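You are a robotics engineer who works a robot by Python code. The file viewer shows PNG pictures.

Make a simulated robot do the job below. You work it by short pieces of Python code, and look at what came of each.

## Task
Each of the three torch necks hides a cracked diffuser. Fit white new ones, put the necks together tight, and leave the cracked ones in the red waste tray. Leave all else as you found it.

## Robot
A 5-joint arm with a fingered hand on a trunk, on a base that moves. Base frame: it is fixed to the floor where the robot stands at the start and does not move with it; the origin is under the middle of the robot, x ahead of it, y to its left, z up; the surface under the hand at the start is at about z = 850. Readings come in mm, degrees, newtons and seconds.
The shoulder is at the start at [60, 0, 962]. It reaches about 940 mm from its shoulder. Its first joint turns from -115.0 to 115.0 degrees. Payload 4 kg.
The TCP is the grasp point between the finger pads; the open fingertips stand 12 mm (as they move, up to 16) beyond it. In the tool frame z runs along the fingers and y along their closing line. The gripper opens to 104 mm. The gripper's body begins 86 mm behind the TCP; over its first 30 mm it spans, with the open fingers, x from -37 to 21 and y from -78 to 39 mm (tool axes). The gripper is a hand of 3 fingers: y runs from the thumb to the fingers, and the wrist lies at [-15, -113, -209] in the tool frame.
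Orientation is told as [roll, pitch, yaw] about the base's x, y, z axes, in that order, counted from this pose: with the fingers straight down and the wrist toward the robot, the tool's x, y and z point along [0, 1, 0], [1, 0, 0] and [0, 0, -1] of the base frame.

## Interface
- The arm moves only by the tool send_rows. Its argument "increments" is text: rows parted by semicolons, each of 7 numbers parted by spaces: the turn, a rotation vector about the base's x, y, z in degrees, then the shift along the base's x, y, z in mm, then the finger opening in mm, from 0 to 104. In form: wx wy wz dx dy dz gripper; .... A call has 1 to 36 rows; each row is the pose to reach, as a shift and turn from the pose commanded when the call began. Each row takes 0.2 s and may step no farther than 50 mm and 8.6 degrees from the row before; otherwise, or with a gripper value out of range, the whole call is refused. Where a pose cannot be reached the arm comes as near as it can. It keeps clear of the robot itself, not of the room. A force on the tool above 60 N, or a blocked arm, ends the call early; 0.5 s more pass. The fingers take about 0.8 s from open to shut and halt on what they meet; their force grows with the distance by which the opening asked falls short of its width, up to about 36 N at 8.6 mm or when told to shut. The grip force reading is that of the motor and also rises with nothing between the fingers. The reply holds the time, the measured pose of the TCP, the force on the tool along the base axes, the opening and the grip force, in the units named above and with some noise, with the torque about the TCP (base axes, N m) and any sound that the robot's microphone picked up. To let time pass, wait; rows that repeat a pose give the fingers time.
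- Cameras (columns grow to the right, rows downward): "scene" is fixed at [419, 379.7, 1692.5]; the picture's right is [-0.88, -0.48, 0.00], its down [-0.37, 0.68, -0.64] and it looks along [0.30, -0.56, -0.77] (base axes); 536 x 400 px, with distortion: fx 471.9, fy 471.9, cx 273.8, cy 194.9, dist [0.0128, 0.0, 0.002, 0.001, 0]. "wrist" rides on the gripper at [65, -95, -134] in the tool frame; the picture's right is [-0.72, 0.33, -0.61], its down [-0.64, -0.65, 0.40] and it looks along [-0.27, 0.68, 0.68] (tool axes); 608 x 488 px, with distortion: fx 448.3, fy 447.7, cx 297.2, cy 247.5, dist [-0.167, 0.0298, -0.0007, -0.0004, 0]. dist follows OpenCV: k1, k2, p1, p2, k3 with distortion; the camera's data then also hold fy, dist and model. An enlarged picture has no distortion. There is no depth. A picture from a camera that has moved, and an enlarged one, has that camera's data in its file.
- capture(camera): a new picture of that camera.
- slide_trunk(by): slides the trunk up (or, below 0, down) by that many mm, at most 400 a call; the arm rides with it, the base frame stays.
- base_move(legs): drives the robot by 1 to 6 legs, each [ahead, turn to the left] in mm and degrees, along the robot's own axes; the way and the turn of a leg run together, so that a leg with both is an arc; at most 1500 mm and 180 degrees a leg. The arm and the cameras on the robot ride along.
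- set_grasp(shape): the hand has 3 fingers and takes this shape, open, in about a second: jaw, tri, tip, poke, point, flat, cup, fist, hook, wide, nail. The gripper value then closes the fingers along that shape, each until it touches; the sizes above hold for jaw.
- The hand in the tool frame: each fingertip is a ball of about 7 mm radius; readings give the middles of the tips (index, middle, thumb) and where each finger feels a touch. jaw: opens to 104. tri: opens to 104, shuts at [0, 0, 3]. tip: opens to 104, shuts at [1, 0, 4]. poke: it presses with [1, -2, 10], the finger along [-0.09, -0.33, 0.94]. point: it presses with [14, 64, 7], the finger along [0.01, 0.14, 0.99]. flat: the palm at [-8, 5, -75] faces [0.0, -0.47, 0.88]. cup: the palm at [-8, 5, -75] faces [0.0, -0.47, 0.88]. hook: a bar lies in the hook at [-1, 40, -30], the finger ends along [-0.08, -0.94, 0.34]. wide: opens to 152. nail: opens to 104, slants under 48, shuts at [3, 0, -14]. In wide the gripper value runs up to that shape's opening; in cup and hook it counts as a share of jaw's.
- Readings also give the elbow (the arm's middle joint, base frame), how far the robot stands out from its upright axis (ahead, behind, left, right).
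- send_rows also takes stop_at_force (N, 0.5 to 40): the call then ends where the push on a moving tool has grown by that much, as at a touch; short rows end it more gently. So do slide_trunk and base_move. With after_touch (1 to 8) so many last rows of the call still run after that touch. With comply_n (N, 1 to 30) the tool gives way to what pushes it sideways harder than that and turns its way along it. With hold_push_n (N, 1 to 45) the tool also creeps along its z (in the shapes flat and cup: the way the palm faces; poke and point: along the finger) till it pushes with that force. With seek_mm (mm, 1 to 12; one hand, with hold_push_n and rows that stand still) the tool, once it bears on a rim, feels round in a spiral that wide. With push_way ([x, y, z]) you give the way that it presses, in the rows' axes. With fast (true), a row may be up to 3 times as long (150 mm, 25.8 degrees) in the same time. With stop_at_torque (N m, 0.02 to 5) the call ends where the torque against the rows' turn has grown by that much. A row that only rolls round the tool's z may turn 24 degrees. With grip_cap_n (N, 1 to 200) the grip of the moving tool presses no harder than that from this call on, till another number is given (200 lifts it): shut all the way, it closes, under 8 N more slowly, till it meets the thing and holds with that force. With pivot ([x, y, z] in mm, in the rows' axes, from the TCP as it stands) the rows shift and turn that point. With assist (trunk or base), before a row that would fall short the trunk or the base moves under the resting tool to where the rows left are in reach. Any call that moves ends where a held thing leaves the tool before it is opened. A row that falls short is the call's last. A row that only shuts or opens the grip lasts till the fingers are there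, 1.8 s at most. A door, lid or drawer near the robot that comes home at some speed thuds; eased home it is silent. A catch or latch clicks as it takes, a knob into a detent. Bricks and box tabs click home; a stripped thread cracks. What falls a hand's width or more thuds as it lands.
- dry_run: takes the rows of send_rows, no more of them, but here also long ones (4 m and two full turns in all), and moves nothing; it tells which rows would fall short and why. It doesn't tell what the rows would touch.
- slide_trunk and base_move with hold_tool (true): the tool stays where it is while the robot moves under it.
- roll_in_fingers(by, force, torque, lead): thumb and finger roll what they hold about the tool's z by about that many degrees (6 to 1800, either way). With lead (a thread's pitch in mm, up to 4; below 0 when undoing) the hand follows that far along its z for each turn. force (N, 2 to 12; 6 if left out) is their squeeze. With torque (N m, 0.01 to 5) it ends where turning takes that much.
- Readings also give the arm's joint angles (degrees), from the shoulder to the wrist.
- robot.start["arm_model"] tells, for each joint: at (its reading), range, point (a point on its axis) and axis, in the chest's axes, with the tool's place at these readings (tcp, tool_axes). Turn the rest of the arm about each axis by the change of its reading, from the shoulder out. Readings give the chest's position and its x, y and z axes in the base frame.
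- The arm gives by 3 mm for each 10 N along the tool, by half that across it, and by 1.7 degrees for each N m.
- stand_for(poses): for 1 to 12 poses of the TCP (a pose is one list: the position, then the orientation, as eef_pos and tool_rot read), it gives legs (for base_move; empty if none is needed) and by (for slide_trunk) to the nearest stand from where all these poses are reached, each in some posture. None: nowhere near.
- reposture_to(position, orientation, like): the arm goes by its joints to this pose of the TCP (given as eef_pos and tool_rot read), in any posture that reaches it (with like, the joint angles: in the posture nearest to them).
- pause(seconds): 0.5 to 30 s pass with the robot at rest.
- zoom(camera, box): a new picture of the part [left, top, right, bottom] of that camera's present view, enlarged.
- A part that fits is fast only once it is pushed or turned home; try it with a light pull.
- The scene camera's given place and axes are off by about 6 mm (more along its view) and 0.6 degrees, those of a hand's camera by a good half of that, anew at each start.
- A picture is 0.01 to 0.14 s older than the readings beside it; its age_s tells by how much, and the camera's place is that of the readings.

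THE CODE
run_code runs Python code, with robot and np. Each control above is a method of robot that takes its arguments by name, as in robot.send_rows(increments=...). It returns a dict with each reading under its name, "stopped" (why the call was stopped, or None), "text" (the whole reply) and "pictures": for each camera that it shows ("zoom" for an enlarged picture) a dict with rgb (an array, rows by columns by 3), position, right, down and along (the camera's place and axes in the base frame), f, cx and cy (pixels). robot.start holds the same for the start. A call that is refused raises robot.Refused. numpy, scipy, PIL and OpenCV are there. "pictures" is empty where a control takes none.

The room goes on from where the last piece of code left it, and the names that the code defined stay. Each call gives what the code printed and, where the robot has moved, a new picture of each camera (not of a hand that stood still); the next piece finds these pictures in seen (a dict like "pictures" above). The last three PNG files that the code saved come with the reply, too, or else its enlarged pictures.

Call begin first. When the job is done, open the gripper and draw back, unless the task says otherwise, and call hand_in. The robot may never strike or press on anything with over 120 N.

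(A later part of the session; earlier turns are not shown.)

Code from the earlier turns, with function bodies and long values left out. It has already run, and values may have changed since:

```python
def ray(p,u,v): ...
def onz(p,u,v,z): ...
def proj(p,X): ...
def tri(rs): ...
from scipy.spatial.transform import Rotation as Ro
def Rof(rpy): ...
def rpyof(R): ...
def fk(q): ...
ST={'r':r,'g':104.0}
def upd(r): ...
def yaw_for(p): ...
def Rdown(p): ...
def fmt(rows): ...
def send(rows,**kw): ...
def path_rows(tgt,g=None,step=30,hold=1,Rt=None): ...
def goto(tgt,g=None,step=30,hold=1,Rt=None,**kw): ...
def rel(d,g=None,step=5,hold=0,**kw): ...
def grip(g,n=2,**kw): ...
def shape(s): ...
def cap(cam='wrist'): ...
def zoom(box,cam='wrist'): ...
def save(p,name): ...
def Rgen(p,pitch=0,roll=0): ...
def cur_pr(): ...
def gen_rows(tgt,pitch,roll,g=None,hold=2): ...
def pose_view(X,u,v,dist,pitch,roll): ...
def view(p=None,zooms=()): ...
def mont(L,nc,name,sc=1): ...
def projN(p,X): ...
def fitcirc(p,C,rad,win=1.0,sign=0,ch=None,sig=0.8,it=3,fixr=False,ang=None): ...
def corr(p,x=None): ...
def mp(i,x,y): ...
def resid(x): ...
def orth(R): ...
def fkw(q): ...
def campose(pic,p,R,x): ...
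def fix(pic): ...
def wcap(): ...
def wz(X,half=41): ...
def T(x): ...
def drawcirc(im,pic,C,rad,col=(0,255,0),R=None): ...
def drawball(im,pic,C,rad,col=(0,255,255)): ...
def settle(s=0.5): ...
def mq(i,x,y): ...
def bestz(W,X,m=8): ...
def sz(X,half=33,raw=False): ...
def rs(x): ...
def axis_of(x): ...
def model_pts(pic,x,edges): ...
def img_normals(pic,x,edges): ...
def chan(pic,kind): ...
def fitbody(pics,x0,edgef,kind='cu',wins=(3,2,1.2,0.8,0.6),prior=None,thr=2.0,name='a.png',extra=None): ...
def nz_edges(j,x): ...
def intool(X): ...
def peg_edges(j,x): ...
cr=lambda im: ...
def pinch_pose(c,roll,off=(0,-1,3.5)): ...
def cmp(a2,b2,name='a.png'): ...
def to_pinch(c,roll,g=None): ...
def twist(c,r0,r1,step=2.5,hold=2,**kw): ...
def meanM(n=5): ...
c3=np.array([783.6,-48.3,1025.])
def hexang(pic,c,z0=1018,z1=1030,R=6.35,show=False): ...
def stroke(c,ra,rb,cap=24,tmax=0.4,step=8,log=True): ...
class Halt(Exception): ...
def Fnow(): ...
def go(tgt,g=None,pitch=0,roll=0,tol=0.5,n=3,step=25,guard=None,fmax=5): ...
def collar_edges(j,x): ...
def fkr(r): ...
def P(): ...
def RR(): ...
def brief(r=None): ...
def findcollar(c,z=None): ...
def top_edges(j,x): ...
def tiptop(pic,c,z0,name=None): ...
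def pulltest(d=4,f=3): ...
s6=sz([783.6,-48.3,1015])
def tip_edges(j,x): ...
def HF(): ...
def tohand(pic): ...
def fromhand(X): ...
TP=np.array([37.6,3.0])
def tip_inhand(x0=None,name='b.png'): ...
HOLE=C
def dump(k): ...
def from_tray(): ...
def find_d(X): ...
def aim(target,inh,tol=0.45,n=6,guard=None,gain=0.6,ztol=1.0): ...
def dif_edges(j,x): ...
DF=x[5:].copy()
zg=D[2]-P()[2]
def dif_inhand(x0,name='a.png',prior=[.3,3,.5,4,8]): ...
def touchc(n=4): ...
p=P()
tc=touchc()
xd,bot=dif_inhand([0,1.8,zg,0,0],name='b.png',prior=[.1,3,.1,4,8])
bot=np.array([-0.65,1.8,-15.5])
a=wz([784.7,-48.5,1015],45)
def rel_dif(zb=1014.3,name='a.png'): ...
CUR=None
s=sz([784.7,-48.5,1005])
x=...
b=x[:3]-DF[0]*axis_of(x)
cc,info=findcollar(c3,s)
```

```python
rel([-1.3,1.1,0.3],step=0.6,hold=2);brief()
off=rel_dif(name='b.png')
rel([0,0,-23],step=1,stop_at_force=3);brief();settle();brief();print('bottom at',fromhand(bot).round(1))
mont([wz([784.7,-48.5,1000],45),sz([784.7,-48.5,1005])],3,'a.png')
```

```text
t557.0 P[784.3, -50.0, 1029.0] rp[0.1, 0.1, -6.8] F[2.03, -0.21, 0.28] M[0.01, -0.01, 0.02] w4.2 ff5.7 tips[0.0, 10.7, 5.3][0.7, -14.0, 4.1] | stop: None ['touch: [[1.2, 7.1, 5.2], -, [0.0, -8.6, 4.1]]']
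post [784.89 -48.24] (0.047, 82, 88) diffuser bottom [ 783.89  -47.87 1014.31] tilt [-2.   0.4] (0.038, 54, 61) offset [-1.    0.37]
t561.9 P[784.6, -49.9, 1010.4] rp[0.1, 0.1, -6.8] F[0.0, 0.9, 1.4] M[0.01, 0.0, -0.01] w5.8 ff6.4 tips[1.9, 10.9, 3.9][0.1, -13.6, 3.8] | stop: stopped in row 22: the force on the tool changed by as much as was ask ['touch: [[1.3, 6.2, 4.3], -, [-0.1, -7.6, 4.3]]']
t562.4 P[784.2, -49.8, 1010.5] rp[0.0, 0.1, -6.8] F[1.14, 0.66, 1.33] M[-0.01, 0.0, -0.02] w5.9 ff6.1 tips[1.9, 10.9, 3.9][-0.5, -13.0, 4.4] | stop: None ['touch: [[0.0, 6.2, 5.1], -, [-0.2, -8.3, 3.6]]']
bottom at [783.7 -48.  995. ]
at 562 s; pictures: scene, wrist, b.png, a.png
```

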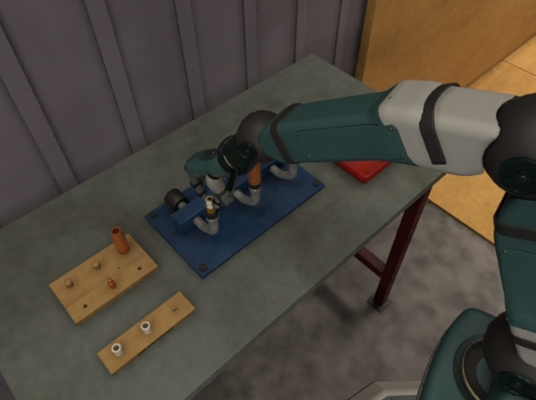

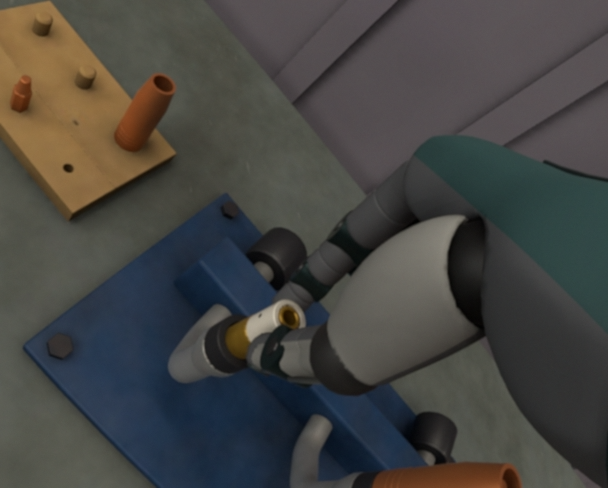

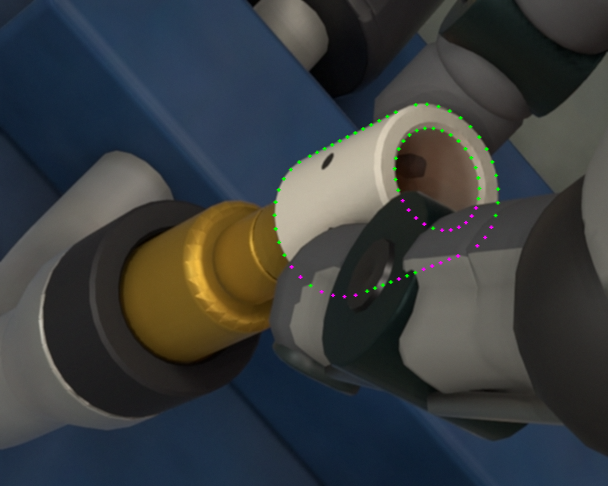

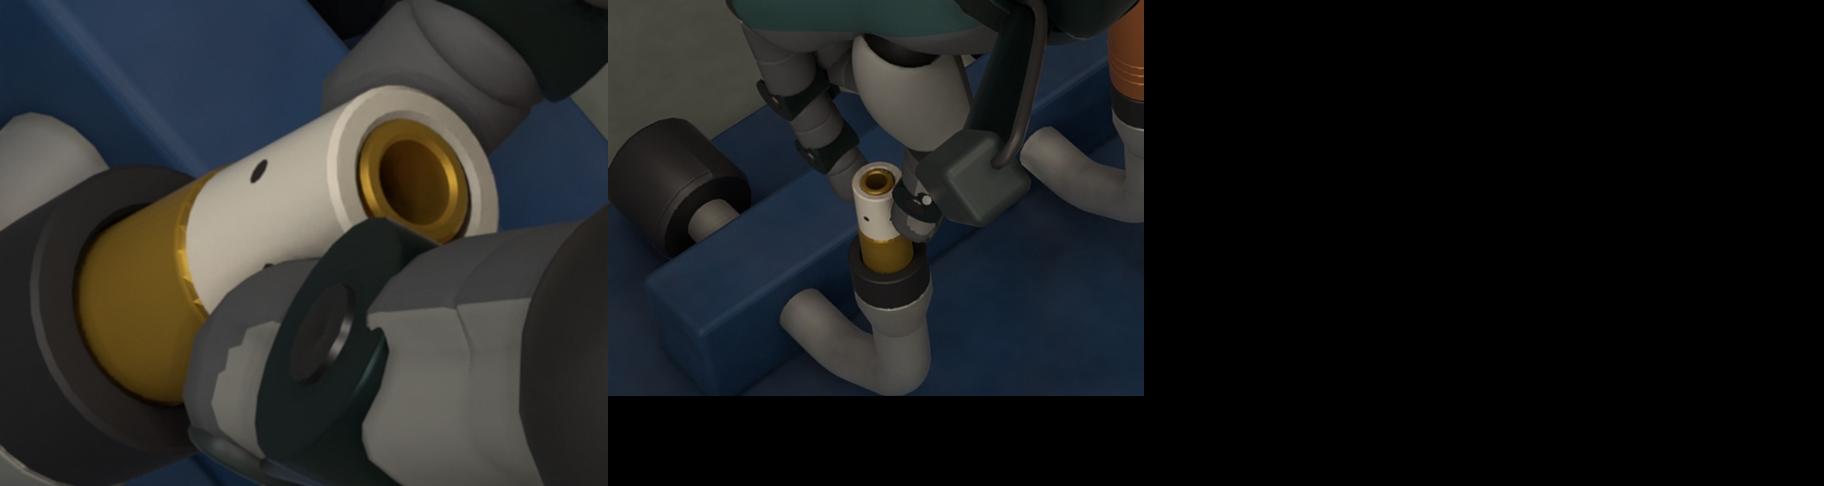

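```python
grip(22,n=2);grip(28,n=2);rel([0,0,35],step=5,hold=1);settle();brief()
a=wz([784.7,-48.5,1005],45);a2=sz([784.7,-48.5,1005])
def fetch_tip():
    p=P();go([p[0],p[1],1075],n=0);go([830,40,1075],n=0);go([905,128,1000],n=0);go([909.3,131,915],step=15,tol=1);settle()
    x,info=fitbody([wz(HOLE+[0,0,20],41)],[*HOLE[:2],894.6,0,0],top_edges,kind='red',prior=[3,3,.01,.01,.01],wins=(2,1,0.6),name=None);print(x.round(2),info)
    grip(22,n=2)
    aim([x[0],x[1],876.5],[-0.6,0.6,-3.5],guard=4);brief()
    grip(0,n=4,grip_cap_n=7);settle();brief();zt=894.6-P()[2];print('top over TCP',zt)
    rel([0,0,24],step=1.5,stop_at_force=4);settle();brief()
    return zt
zt=fetch_tip()
def tip_inhand(x0,name='b.png',prior=[.3,3,.3,1.5,8]):
    x,info=fitbody([tohand(wz(T([0,0,5]),45))],x0,tip_edges,kind='red',prior=prior,wins=(2,1.5,1,0.6),name=name)
    bot=x[:3]-TP[0]*axis_of(x);print('tip in hand',x.round(2),info,'bottom',bot.round(2));return x,bot
print(touchc())
xt,bot=tip_inhand([-0.5,0.6,zt,0,0])
mont([a,a2],2,'a.png')
```

```text
t566.9 P[784.3, -51.0, 1044.7] rp[0.1, 0.1, -6.9] F[-0.3, -0.17, 0.18] M[-0.02, -0.01, 0.03] w27.8 ff0.2 tips[0.6, 21.4, 3.6][-0.5, -22.2, 3.5] | stop: None 
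[909.17 131.38 894.6   -0.     0.  ] (0.023, 28, 30)
aim err [ 0.47 -0.06 -0.16] its 2
t578.6 P[909.4, 130.9, 880.2] rp[0.2, -0.1, 9.4] F[0.14, -0.37, -0.18] M[-0.03, 0.02, -0.03] w19.6 ff0.0 tips[0.0, 16.8, 4.5][-0.3, -19.8, 3.1] | stop: None 
t580.7 P[909.5, 130.9, 879.2] rp[0.2, -0.1, 9.4] F[0.27, 0.03, -0.14] M[0.01, -0.03, 0.01] w5.4 ff6.7 tips[1.5, 8.9, 4.0][-0.8, -12.9, 2.8] | stop: None ['touch: [[0.5, 5.4, 4.6], -, [1.1, -6.9, 2.8]]']
top over TCP 15.446860390510892
t584.8 P[909.1, 130.9, 904.4] rp[0.2, -0.1, 9.4] F[0.2, 0.02, 0.06] M[0.02, 0.05, -0.02] w5.4 ff6.5 tips[1.5, 8.9, 4.0][1.0, -13.3, 3.0] | stop: None ['touch: [[1.3, 4.7, 4.6], -, [0.9, -7.1, 3.8]]']
[ 0.9625 -1.3     3.35  ]
tip in hand [-1.49  1.48 15.46  0.9   1.17] (0.046, 38, 41) bottom [ -2.08   0.71 -22.13]
at 587 s; pictures: scene, wrist, b.png, a.png
```

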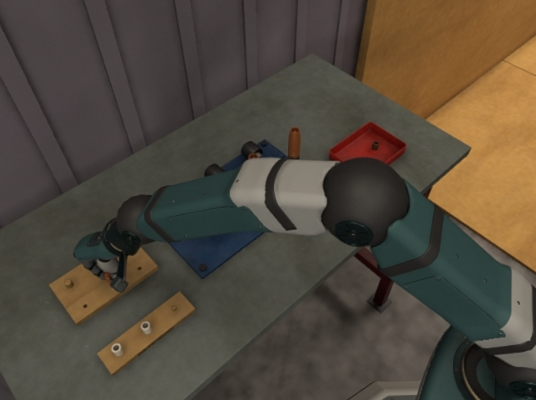

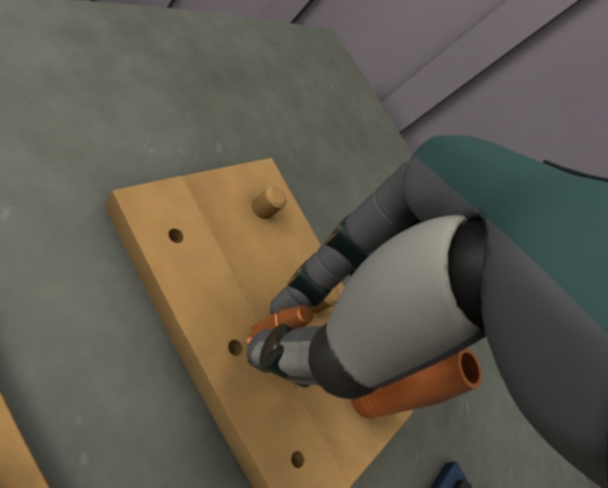

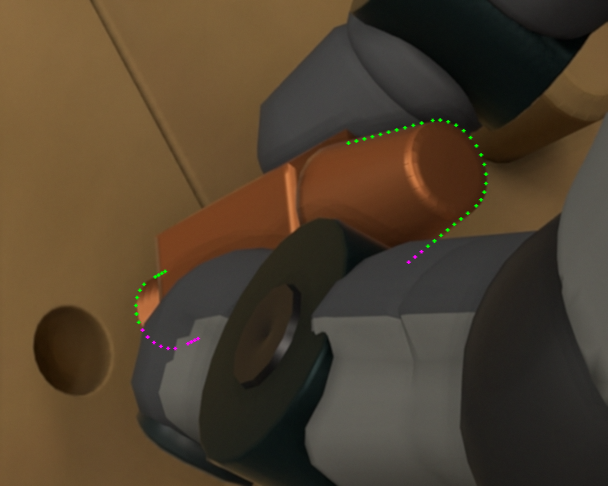

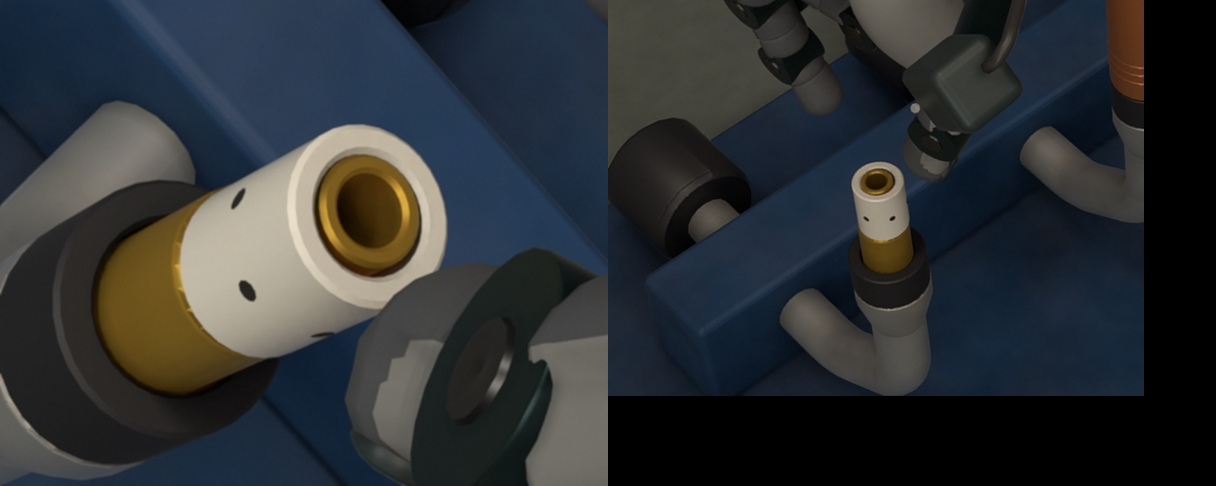

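```python
def tip_to_neck(c,xt,bot):
    p=P();go([p[0],p[1],1000],n=0,step=20);go([850,70,1085],n=0,step=20);go([c[0]+1,c[1],1090],n=0,step=20)
    aim([c[0],c[1],1030],bot,tol=1);brief()
    xt,bot=tip_inhand([xt[0],xt[1],xt[2],0,0])
    cc,info=findcollar(c);print(cc,info)
    aim([cc[0],cc[1],1017.5],bot);brief()
    return xt,bot,cc
xt,bot,cc=tip_to_neck([784.7,-48.5],xt,bot)
a=wz([*cc,1018],41);im=a['rgb'].copy();c2,_=findcollar(cc);print(c2);drawcirc(im,a,[*c2,1015],3.2);drawcirc(im,a,fromhand(bot),3,(0,255,255))
rel([0,0,-10],step=0.7,stop_at_force=2.5);brief();settle();brief();print('stem end',fromhand(bot).round(1))
mont([im,wz([*cc,1018],41),sz([*cc,1015])],3,'a.png')
```

```text
aim err [-0.5  -0.12 -0.49] its 1
t593.2 P[787.1, -49.4, 1052.6] rp[0.1, -0.2, -6.7] F[0.23, -0.27, -0.51] M[-0.01, -0.03, 0.02] w5.4 ff6.7 tips[1.5, 8.9, 4.0][0.4, -13.6, 3.2] | stop: None ['touch: [[1.2, 5.3, 4.1], -, [1.1, -6.9, 3.6]]']
tip in hand [-1.46  1.25 15.61  1.05  1.15] (0.052, 38, 44) bottom [ -2.15   0.5  -21.98]
[784.62201164 -48.84799412] (0.083, 85, 88)
aim err [ 0.28 -0.1   0.82] its 2
t595.0 P[786.5, -49.5, 1038.7] rp[-0.1, 0.1, -6.5] F[-0.16, -0.11, -0.38] M[-0.01, 0.01, 0.01] w5.4 ff6.9 tips[1.5, 8.9, 4.0][0.4, -13.6, 3.2] | stop: None ['touch: [[1.1, 4.5, 4.3], -, [0.7, -6.7, 3.2]]']
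[784.17393712 -48.02416619]
t597.8 P[786.2, -49.4, 1033.5] rp[-0.1, 0.1, -6.5] F[0.4, 1.2, -0.1] M[-0.03, -0.01, -0.02] w5.8 ff7.1 tips[1.5, 8.9, 4.0][0.4, -13.5, 2.4] | stop: stopped in row 11: the force on the tool changed by as much as was ask ['touch: [[0.9, 3.8, 4.2], -, [0.9, -8.3, 3.4]]']
t598.3 P[785.7, -50.0, 1033.7] rp[-0.1, 0.1, -6.5] F[0.29, 1.82, 0.75] M[0.02, -0.03, 0.0] w5.8 ff6.9 tips[1.5, 8.9, 4.0][0.4, -13.5, 2.4] | stop: None ['touch: [[0.5, 4.5, 3.9], -, [1.0, -8.5, 2.6]]']
stem end [ 783.5  -49.3 1011.7]
at 598 s; pictures: scene, wrist, b.png, a.png
```

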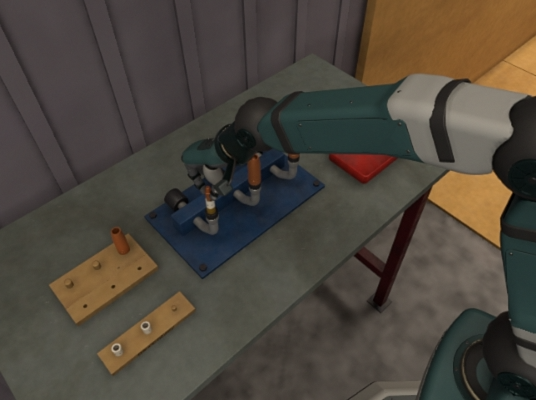

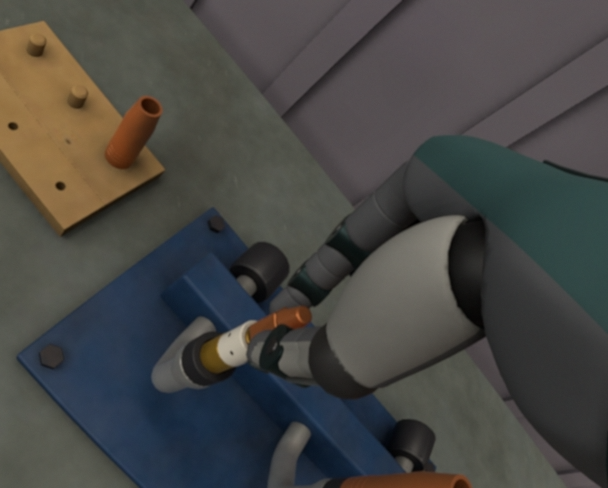

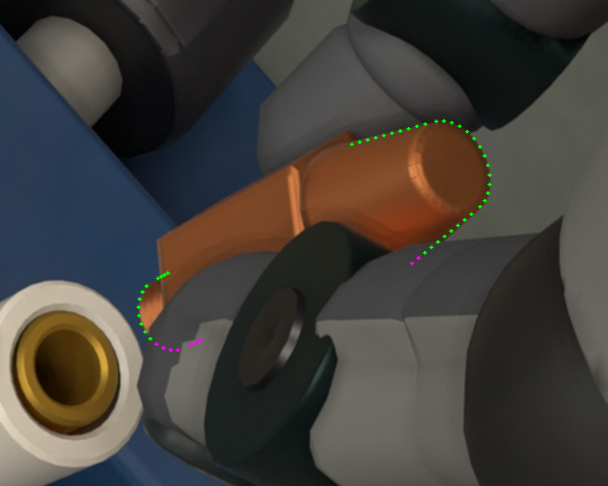

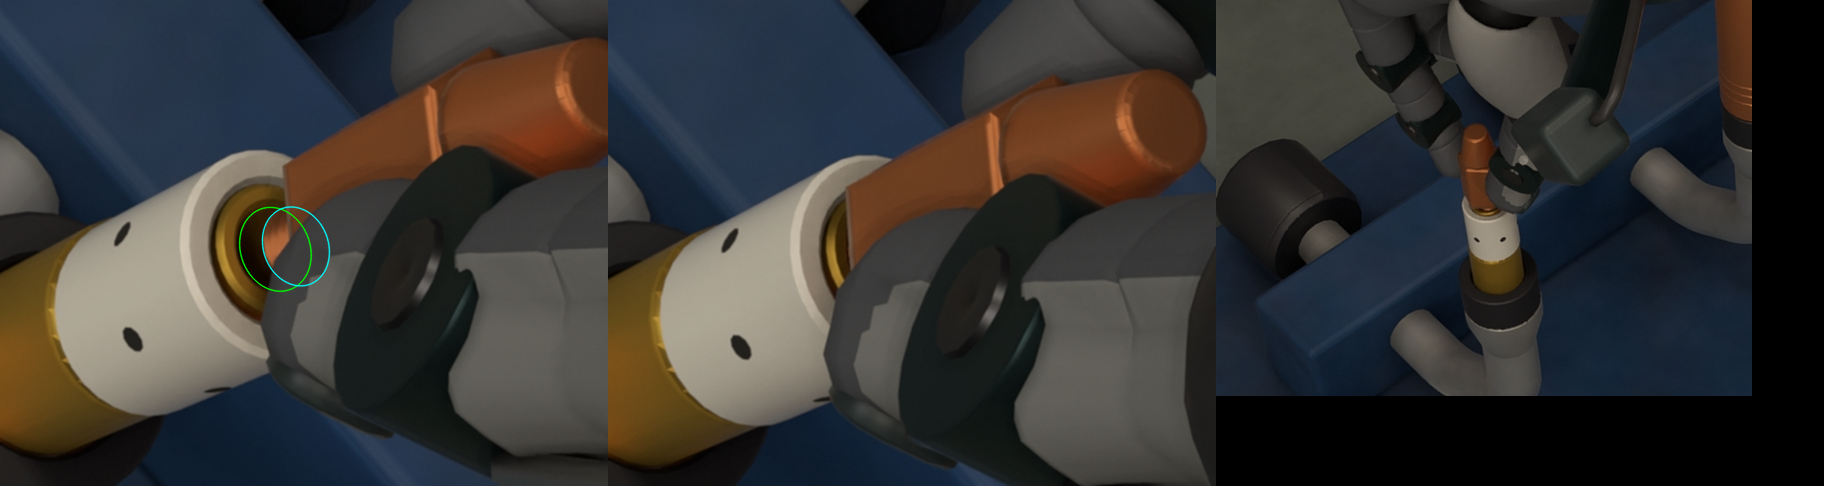

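```python
rel([0,0.9,0],step=0.5,hold=2);brief()
rel([0,0,-4],step=0.5,stop_at_force=2.5);settle();brief();print('stem end',fromhand(bot).round(1))
s8=sz([783.6,-48.3,1015]);print(tiptop(s8,c3,1048.4));cmp(s6,s8)
```

```text
t599.2 P[786.2, -49.4, 1033.5] rp[-0.1, 0.1, -6.5] F[0.08, 1.03, -0.07] M[0.0, 0.01, -0.03] w5.8 ff7.4 tips[1.5, 8.9, 4.0][0.4, -13.5, 2.4] | stop: None ['touch: [[0.6, 4.3, 3.6], -, [1.2, -8.2, 2.2]]']
t601.6 P[786.1, -49.4, 1033.5] rp[-0.1, 0.1, -6.5] F[0.01, -0.08, 1.32] M[0.04, -0.01, 0.01] w5.8 ff6.9 tips[1.5, 8.9, 4.0][0.4, -13.5, 2.4] | stop: None ['touch: [[1.1, 3.2, 4.2], -, [1.5, -7.9, 3.1]]']
stem end [ 784.   -48.7 1011.6]
(np.float64(1048.29), (0.044, 29, 30))
at 602 s; pictures: scene, wrist, a.png
```

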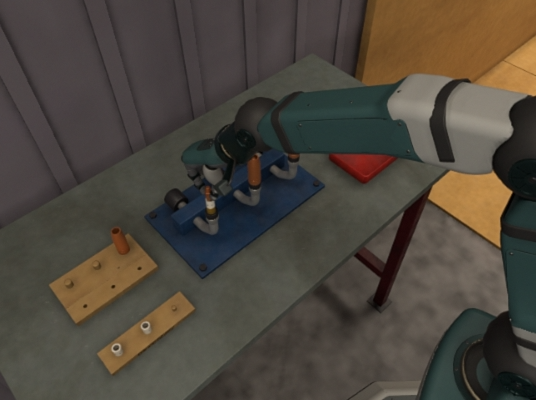

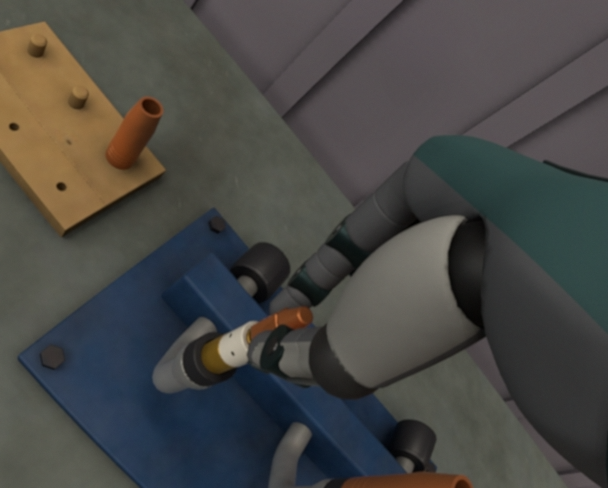

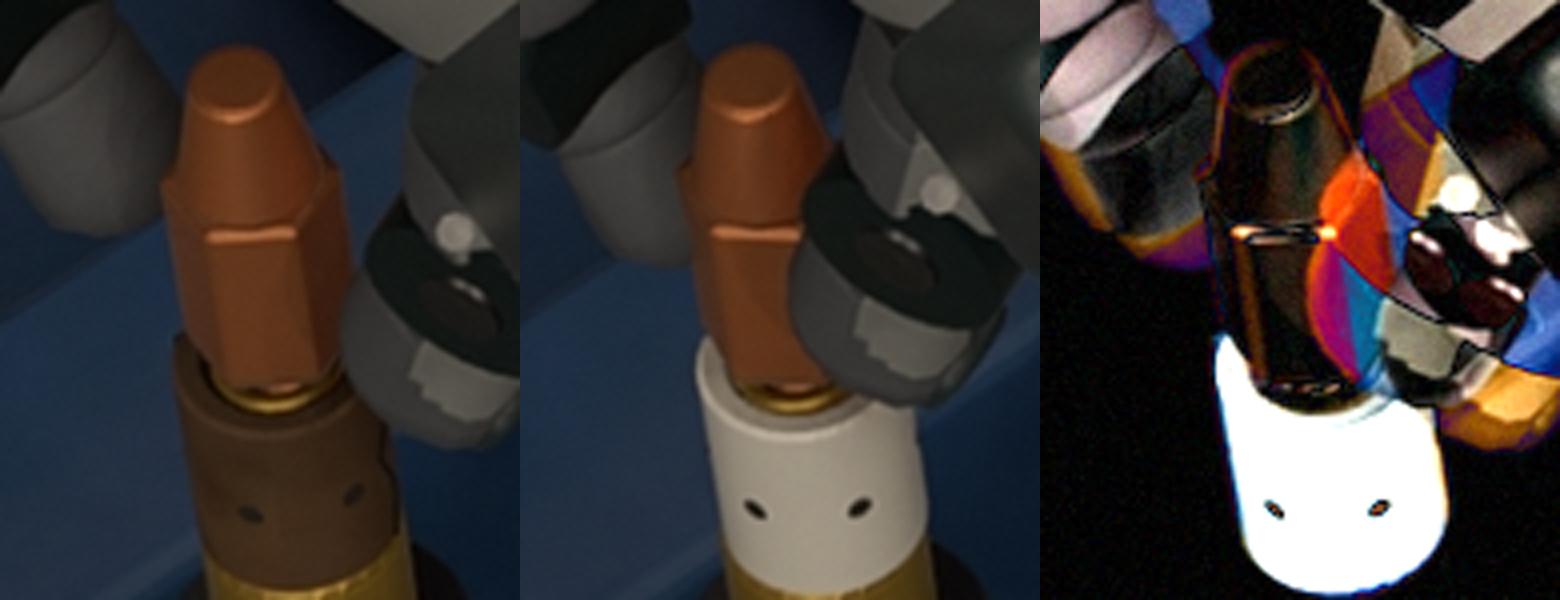

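```python
r=upd(robot.roll_in_fingers(by=240,force=5));brief()
settle();s9=sz([783.6,-48.3,1015]);print(tiptop(s9,c3,1047.6));cmp(s8,s9)
```

```text
t614.3 P[785.6, -49.4, 1032.8] rp[-0.1, 0.2, -6.5] F[-0.6, 0.4, 0.4] M[0.0, 0.01, -0.01] w12.1 ff0.0 tips[5.3, 13.5, 4.1][-4.1, -17.7, 3.1] | stop: None ['fingers rolled: 238.0', 'strokes: 6']
(np.float64(1047.34), (0.045, 28, 30))
at 615 s; pictures: scene, wrist, a.png
```

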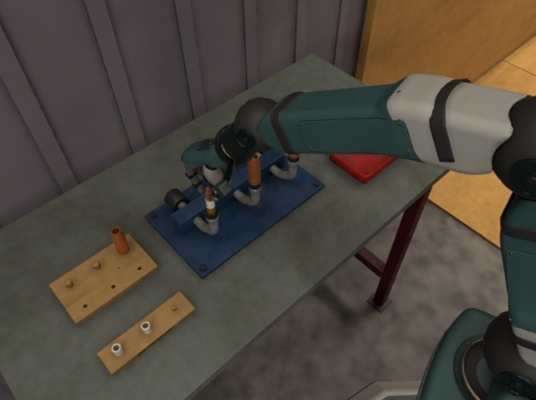

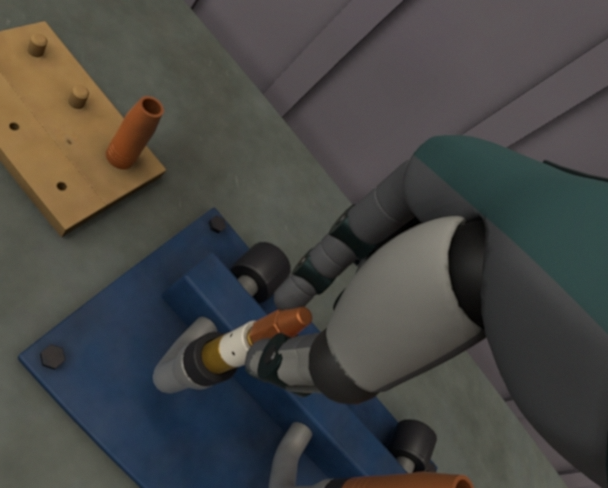

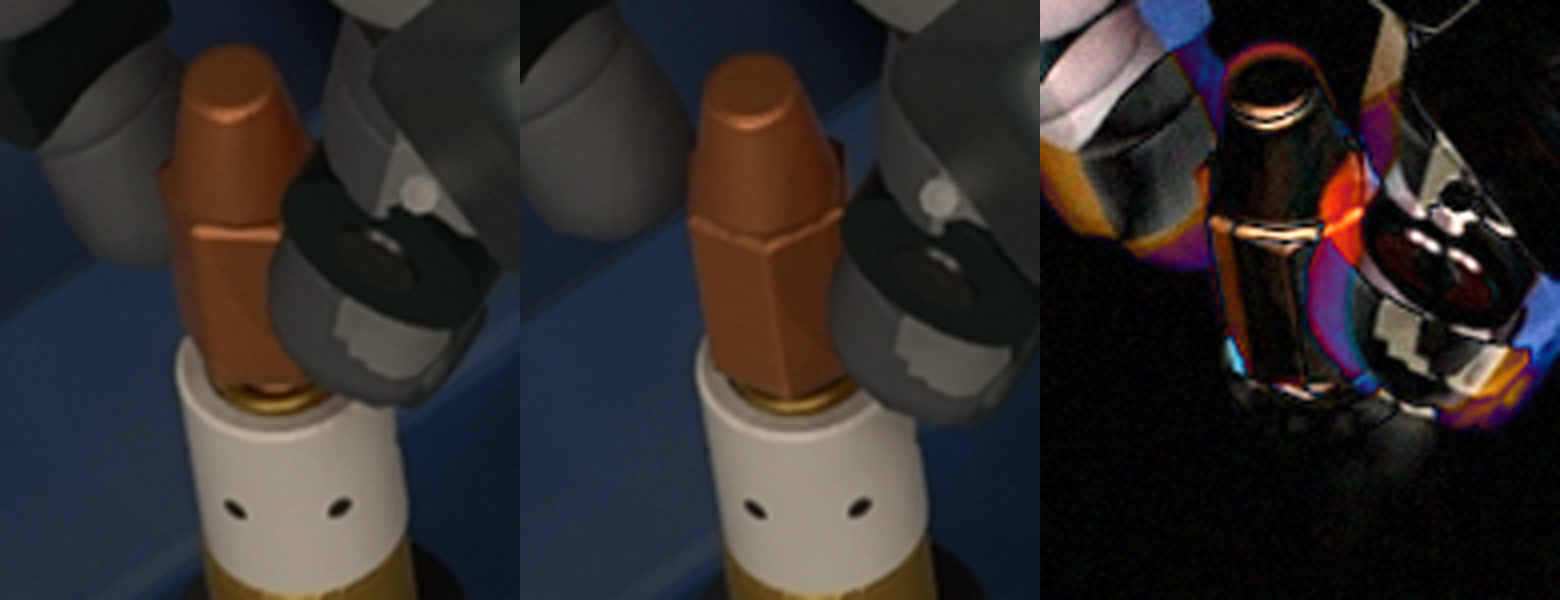

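```python
h=1047.3;ims=[]
for i in range(4):
    go([785.0,-48.7,max(h-16,1028.5)],tol=0.8,n=1)
    r=upd(robot.roll_in_fingers(by=360,force=5));brief()
    settle();s9=sz([783.6,-48.3,1015]);h2,info=tiptop(s9,c3,max(h-1.2,1044.3));print(h2,info,hexang(s9,c3,1020,1031));ims.append(cr(s9['rgb']))
    done=h-h2<0.6 or h2<1044.5;h=h2
    if done: break
mont(ims,4,'a.png',0.8)
```

```text
t635.4 P[784.9, -48.3, 1031.1] rp[-0.0, -0.0, -6.5] F[0.0, -0.6, 0.8] M[0.04, -0.04, 0.02] w12.2 ff0.0 tips[4.3, 13.9, 4.7][-3.7, -15.6, 2.7] | stop: None ['fingers rolled: 357.0', 'strokes: 9']
1045.96 (0.047, 28, 30) (np.float64(12.0), np.float64(-0.5))
t655.4 P[785.8, -48.3, 1031.1] rp[-0.0, -0.1, -6.5] F[-0.2, 0.9, -0.3] M[-0.04, -0.03, -0.03] w13.8 ff0.0 tips[5.1, 13.9, 4.1][-5.1, -15.7, 2.3] | stop: None ['fingers rolled: 359.0', 'strokes: 9']
1044.78 (0.035, 30, 30) (np.float64(14.0), np.float64(-0.20000000000000007))
t664.6 P[785.3, -48.3, 1029.0] rp[-0.0, -0.0, -6.5] F[0.3, -0.5, 0.8] M[0.02, -0.02, -0.02] w15.4 ff0.1 tips[1.0, 13.9, 3.9][-0.5, -16.0, 3.1] | stop: it turns too hard, or the strokes slip, at about 0.08 N m ['fingers rolled: 112.0', 'strokes: 3']
1044.32 (0.042, 28, 30) (np.float64(20.0), np.float64(-0.20000000000000007))
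at 665 s; pictures: scene, wrist, a.png
```

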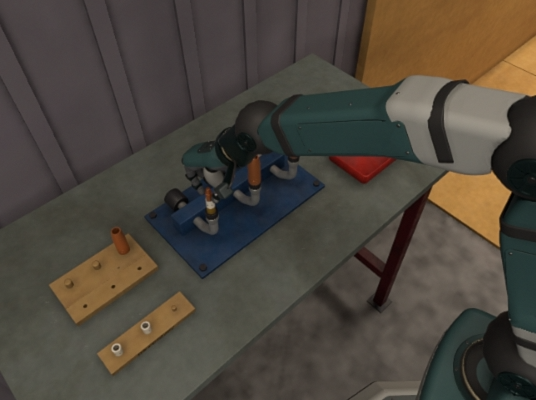

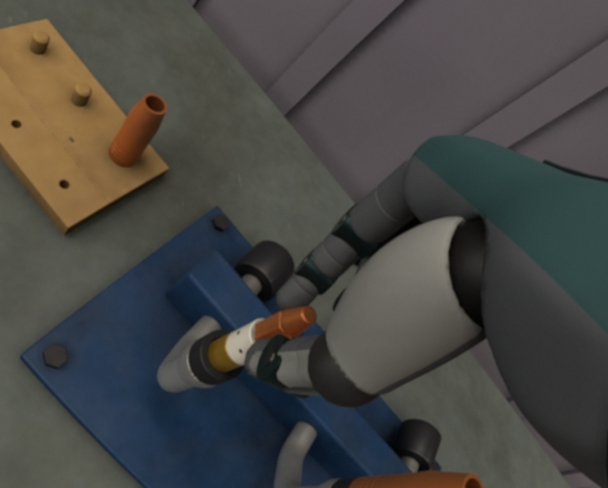

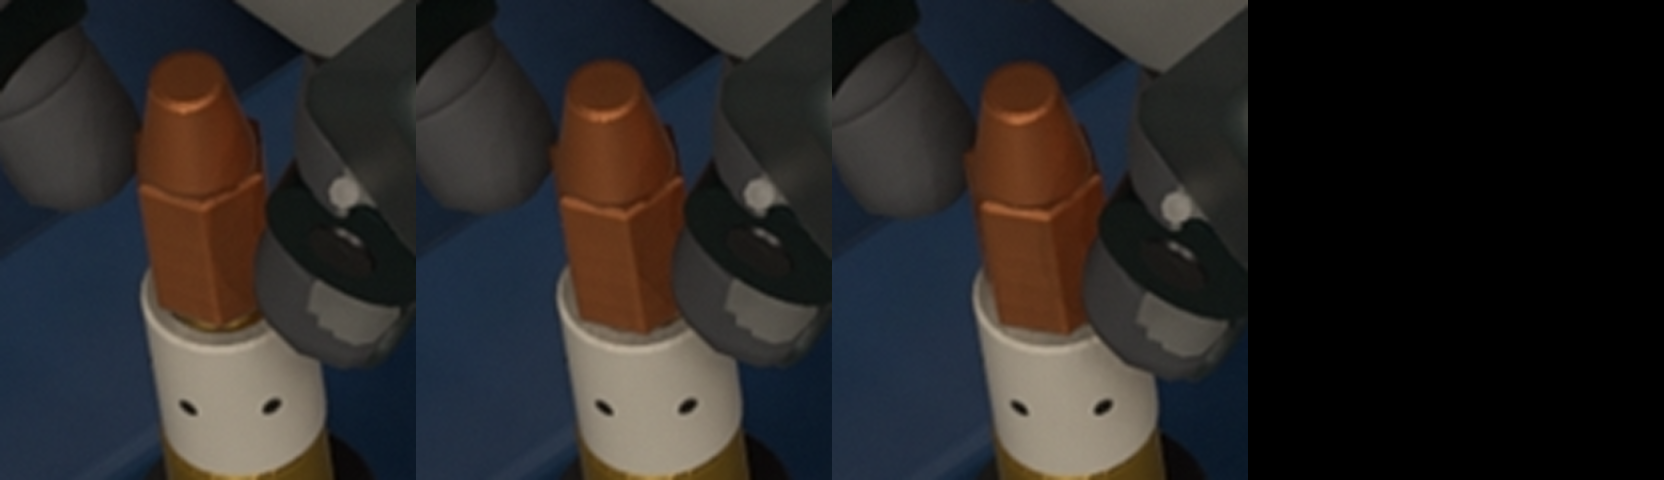

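```python
grip(20,n=2,grip_cap_n=24)
for i in range(2):
    r=upd(robot.roll_in_fingers(by=90,force=12));brief()
    settle();s10=sz([783.6,-48.3,1015]);print(tiptop(s10,c3,1044.3),hexang(s10,c3,1019,1030))
cmp(s9,s10)
```

```text
t673.0 P[785.3, -48.5, 1028.9] rp[-0.0, 0.0, -6.5] F[-0.8, 0.16, 0.16] M[-0.02, 0.01, 0.02] w16.1 ff0.0 tips[0.0, 14.0, 4.3][0.3, -16.7, 3.6] | stop: it turns too hard, or the strokes slip, at about 0.13 N m ['fingers rolled: 38.0', 'strokes: 2']
(np.float64(1044.3), (0.043, 28, 30)) (np.float64(11.0), np.float64(-0.6))
t681.1 P[785.3, -48.2, 1029.0] rp[-0.0, 0.0, -6.5] F[-0.77, 0.26, -0.14] M[-0.01, -0.02, -0.01] w21.6 ff0.2 tips[-0.6, 14.5, 2.3][1.1, -16.5, 2.1] | stop: it turns too hard, or the strokes slip, at about 0.14 N m ['fingers rolled: 29.0', 'strokes: 2']
(np.float64(1044.3), (0.043, 29, 30)) (np.float64(5.0), np.float64(-0.6))
at 682 s; pictures: scene, wrist, a.png
```

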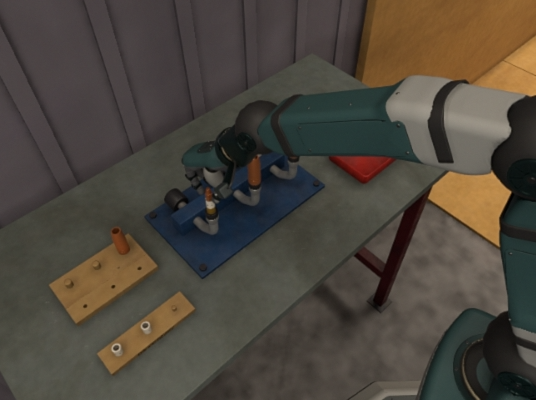

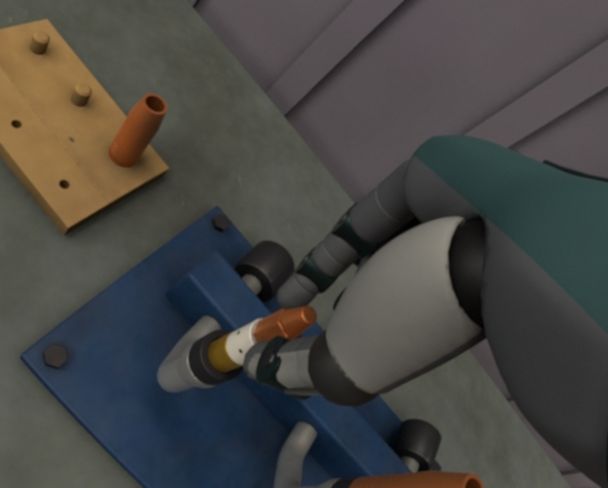

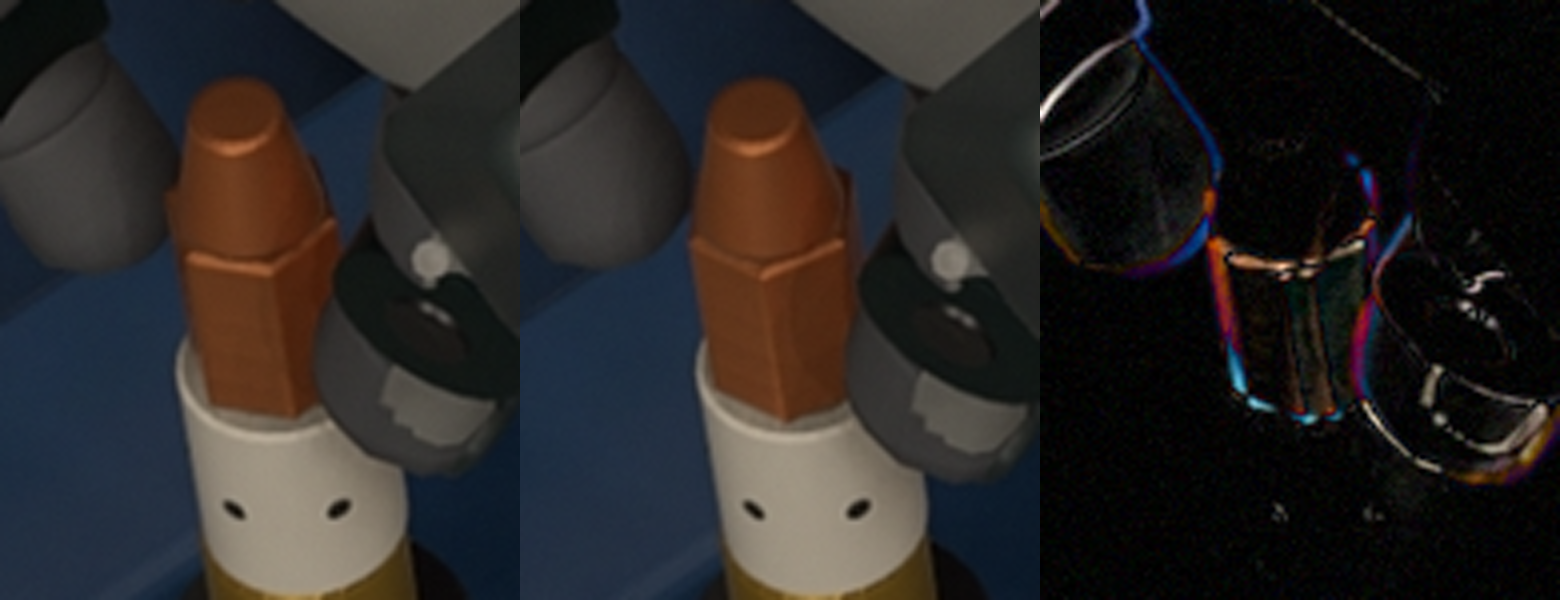

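```python
def pinch_yaw(c,roll):
    R=pinch_pose(c,roll)[1];return np.degrees(np.arctan2(R[1,1],R[0,1]))
def to_pinch(c,roll,g=None):
    p,R,pi=pinch_pose(c,roll,OFF)
    r0=cur_pr()[1];n=max(1,int(np.ceil(abs(roll-r0)/4)));p0=P();Rm=RR();g=ST['g'] if g is None else g
    e=p0-pinch_pose(c,r0,OFF)[0];rows=[]
    for i in range(1,n+1):
        pp,Rr,_=pinch_pose(c,r0+(roll-r0)*i/n,OFF)
        rows.append([*np.degrees(Ro.from_matrix(Rr@Rm.T).as_rotvec()),*(pp+e*(1-i/n)-p0),g])
    r=send(rows+[rows[-1]]*2,stop_at_force=6)
    if r['stopped']: brief();raise Halt('contact in to_pinch')
    for i in range(3):
        e=p-P()
        if np.linalg.norm(e)<0.6: break
        send([[0,0,0,*(e*0.6),g]]*3)
OFF=(0.6,-0.7,3.5)
def wstroke(c,ra,rb,cap=22,tmax=0.2,step=4,loosen=False):
    grip(24,n=2);to_pinch(c,ra);grip(0,n=4,grip_cap_n=cap);settle()
    n=int(np.ceil(abs(rb-ra)/step));rs=np.linspace(ra,rb,n+1);out=[];sg=np.sign(rb-ra);why='end'
    def rep(tag):
        M,Fm=meanM(4);r=ST['r'];tp=r['fingertips'];t=r.get('touch')
        print(' roll',tag,'Mz',round(M[2],3),'F',Fm.round(1),'tips',tp[0],tp[2],[l for l in r['text'].split('\n') if 'heard' in l]);return M,Fm,tp
    M,Fm,tp=rep(round(ra));out.append(M[2]*sg)
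    for r0,r1 in zip(rs[:-1],rs[1:]):
        r=twist(c,r0,r1,stop_at_force=12)
        if 'heard' in r['text']: print(r['text'])
        M,Fm,tp=rep(round(r1));out.append(M[2]*sg)
        if r['stopped'] or np.linalg.norm(Fm)>8: why='force';break
        if out[-1]>tmax: why='torque';break
        if tp[0][1]-tp[2][1]<17 or abs(tp[0][0]-tp[2][0])>8: why='slip';break
        if loosen and max(out)>0.11 and out[-1]<0.09: why='loose';break
    grip(14,n=2,grip_cap_n=8);grip(24,n=3);settle()
    if np.linalg.norm(Fnow())>2: brief();raise Halt('not free')
    to_pinch(c,0);print(why,'peak',round(max(out),3))
    return out
cN=np.array([784.5,-48.5,1025.3])
wstroke(cN,-32,16)
s11=sz([783.6,-48.3,1015]);print(tiptop(s11,c3,1044.3),hexang(s11,c3,1019,1030));cmp(s10,s11)
```

```text
roll -32 Mz -0.008 F [ 0.1 -2.2  0.1] tips [1.3, 8.7, 4.2] [0.0, -10.8, 3.5] []
 roll -28 Mz 0.068 F [ 0.8 -3.1  0.2] tips [1.7, 8.4, 4.0] [0.0, -10.8, 3.5] []
 roll -24 Mz 0.075 F [-0.2 -4.6  0.4] tips [1.7, 8.4, 4.0] [-0.2, -11.2, 3.5] []
 roll -20 Mz 0.145 F [-0.1 -3.8  0.3] tips [1.4, 9.0, 4.5] [-0.7, -12.0, 3.0] []
 roll -16 Mz 0.158 F [ 0.  -4.4 -0.2] tips [1.4, 9.0, 4.5] [-0.7, -12.0, 3.0] []
 roll -12 Mz 0.14 F [-0.8 -3.3 -0. ] tips [1.4, 9.0, 4.5] [-0.7, -12.0, 3.0] []
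 roll -8 Mz 0.178 F [-0.6 -3.6 -0.3] tips [1.4, 9.0, 4.5] [-0.7, -12.0, 3.0] []
 roll -4 Mz 0.17 F [-1.  -4.1  0. ] tips [1.4, 9.0, 4.5] [-0.7, -12.0, 3.0] []
 roll 0 Mz 0.195 F [-1.1 -3.7  0.1] tips [1.4, 9.0, 4.5] [-0.7, -12.0, 3.0] []
 roll 4 Mz 0.18 F [-0.5 -3.3  0. ] tips [1.4, 9.0, 4.5] [-0.6, -10.3, 3.3] []
 roll 8 Mz 0.195 F [-0.8 -3.3 -0.1] tips [1.4, 9.0, 4.5] [-0.6, -10.3, 3.3] []
 roll 12 Mz 0.192 F [-2.3 -1.3  0. ] tips [1.4, 9.0, 4.5] [0.2, -11.8, 2.6] []
 roll 16 Mz 0.21 F [-1.2 -2.4  0.3] tips [1.4, 9.0, 4.5] [0.0, -11.0, 2.8] []
torque peak 0.21
(np.float64(1044.29), (0.044, 30, 30)) (np.float64(37.0), np.float64(-0.20000000000000007))
at 732 s; pictures: scene, wrist, a.png
```

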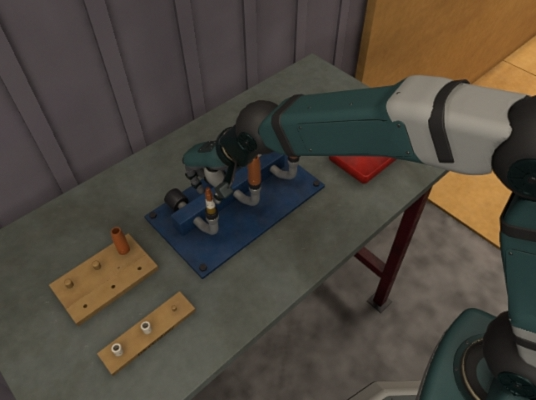

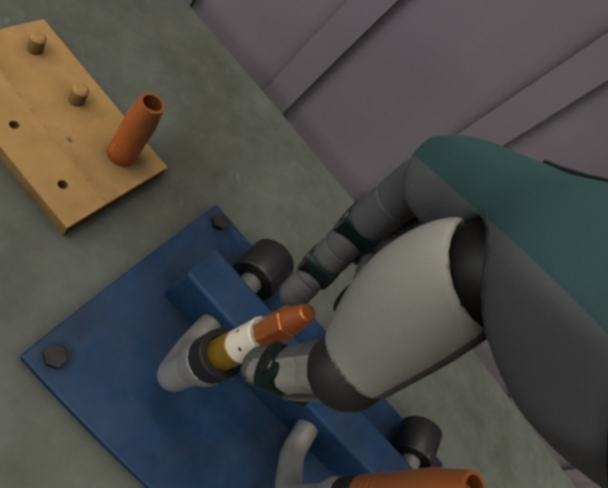

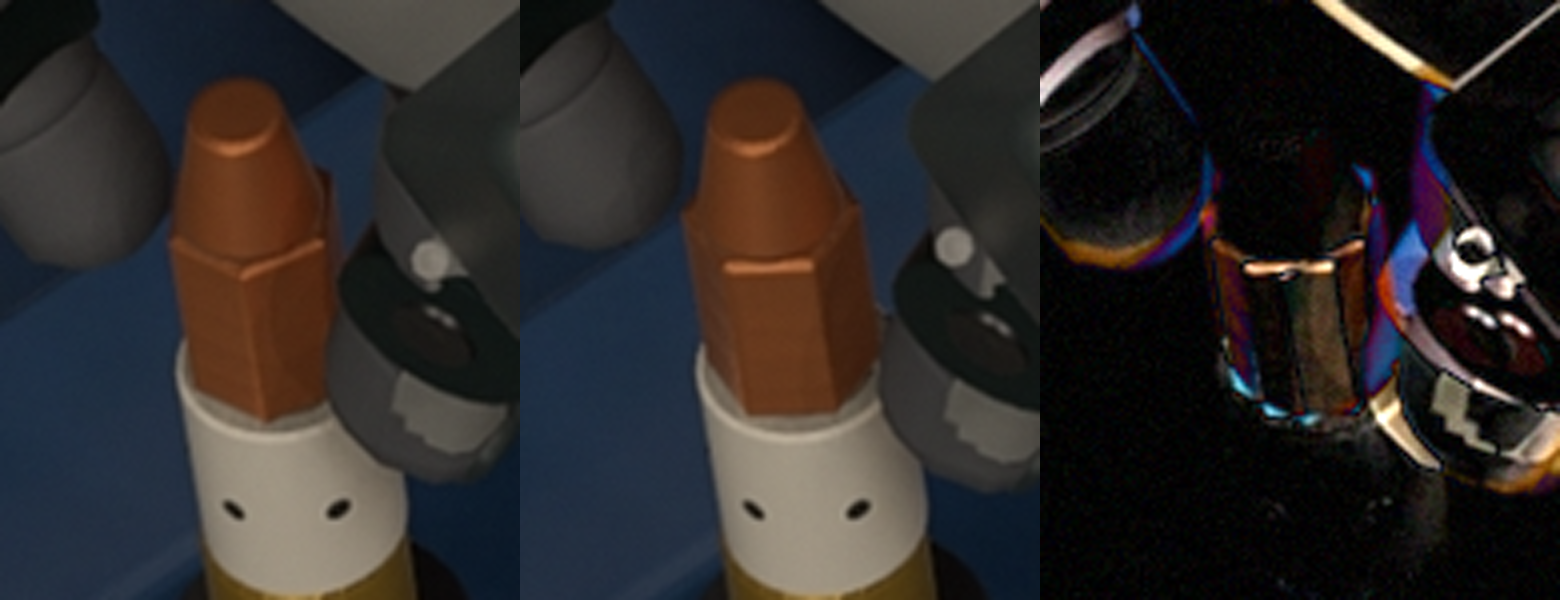

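```python
NZ=np.array([68.3,12.6,21.7])
def fetch_nozzle():
    grip(30,n=2);p=P();rel([0,0,1085-p[2]],step=8,hold=1)
    go([850,20,1090],n=0);go([944,55,1010],n=0);shape('tri');grip(46,n=3)
    go([944.5,55.5,965],tol=1);settle()
    X=np.array([944.5,55.5,933.3]);z=wz(X,41);C,rad,e,n=fitcirc(z,X,7.48,win=3.5,sign=1,ch=0,it=5);print('nozzle',C.round(2),round(rad,2),e,n)
    aim([C[0],C[1],909],[-1.5,-0.3,0],guard=4,tol=0.7);brief()
    grip(0,n=4,grip_cap_n=10);settle();brief();zn=933.3-P()[2]
    rel([0,0,30],step=2.5,stop_at_force=5);settle();brief()
    return zn
def noz_inhand(zn,name='a.png'):
    x,info=fitbody([tohand(wz(T([0,0,12]),75))],[-1.5,-0.5,zn,0,0],nz_edges,kind='red',prior=[2,3,.3,3,5],wins=(3,2,1.2,0.8,0.6),name=name)
    bot=x[:3]-NZ[0]*axis_of(x);print('nozzle in hand',x.round(2),info,'bottom',bot.round(2));return x,bot
zn=fetch_nozzle()
p=P();go([p[0],p[1],1020],n=0,step=20);go([860,10,1125],n=0,step=20);go([786,-48.5,1125],n=0,step=20);go([786,-48.5,1110]);settle();brief()
xn,botn=noz_inhand(zn)
```

```text
nozzle [945.49  55.11 933.3 ] 7.47 0.006651319410869938 69
aim err [ 0.18 -0.3   0.43] its 3
t749.1 P[946.8, 55.8, 908.6] rp[-0.1, 0.0, 3.4] F[0.01, -0.02, 0.06] M[-0.01, 0.01, 0.01] w45.8 ff0.2 tips[9.4, 29.4, 4.3][0.1, -31.0, 4.0] | stop: None 
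t751.6 P[946.8, 55.9, 908.6] rp[-0.1, 0.0, 3.4] F[-0.13, 0.2, 0.17] M[-0.01, -0.01, 0.04] w18.0 ff6.5 tips[8.9, 12.0, 3.9][1.2, -18.4, 3.0] | stop: None ['touch: [[5.7, 6.6, 3.8], [-7.4, 9.2, 3.9], [-1.0, -12.8, 3.3]]']
t754.9 P[946.7, 54.6, 939.7] rp[-0.1, -0.1, 3.4] F[0.31, 0.03, -1.38] M[0.02, 0.02, 0.01] w16.2 ff9.7 tips[9.4, 10.7, 4.1][-0.3, -18.8, 3.2] | stop: None ['touch: [[5.7, 7.2, 4.0], [-6.9, 9.2, 3.8], [-1.4, -11.9, 3.0]]']
t762.5 P[786.4, -48.5, 1109.1] rp[-0.1, -0.1, -6.3] F[0.19, -0.03, -1.65] M[-0.02, -0.01, -0.01] w15.9 ff10.1 tips[8.9, 12.1, 4.4][0.8, -17.7, 3.6] | stop: None ['touch: [[6.2, 7.1, 3.8], [-7.4, 9.2, 4.1], [-0.5, -13.2, 3.8]]']
nozzle in hand [-2.27 -1.21 24.67  0.16 -0.05] (0.082, 54, 63) bottom [ -2.46  -1.14 -43.63]
at 763 s; pictures: scene, wrist, a.png
```

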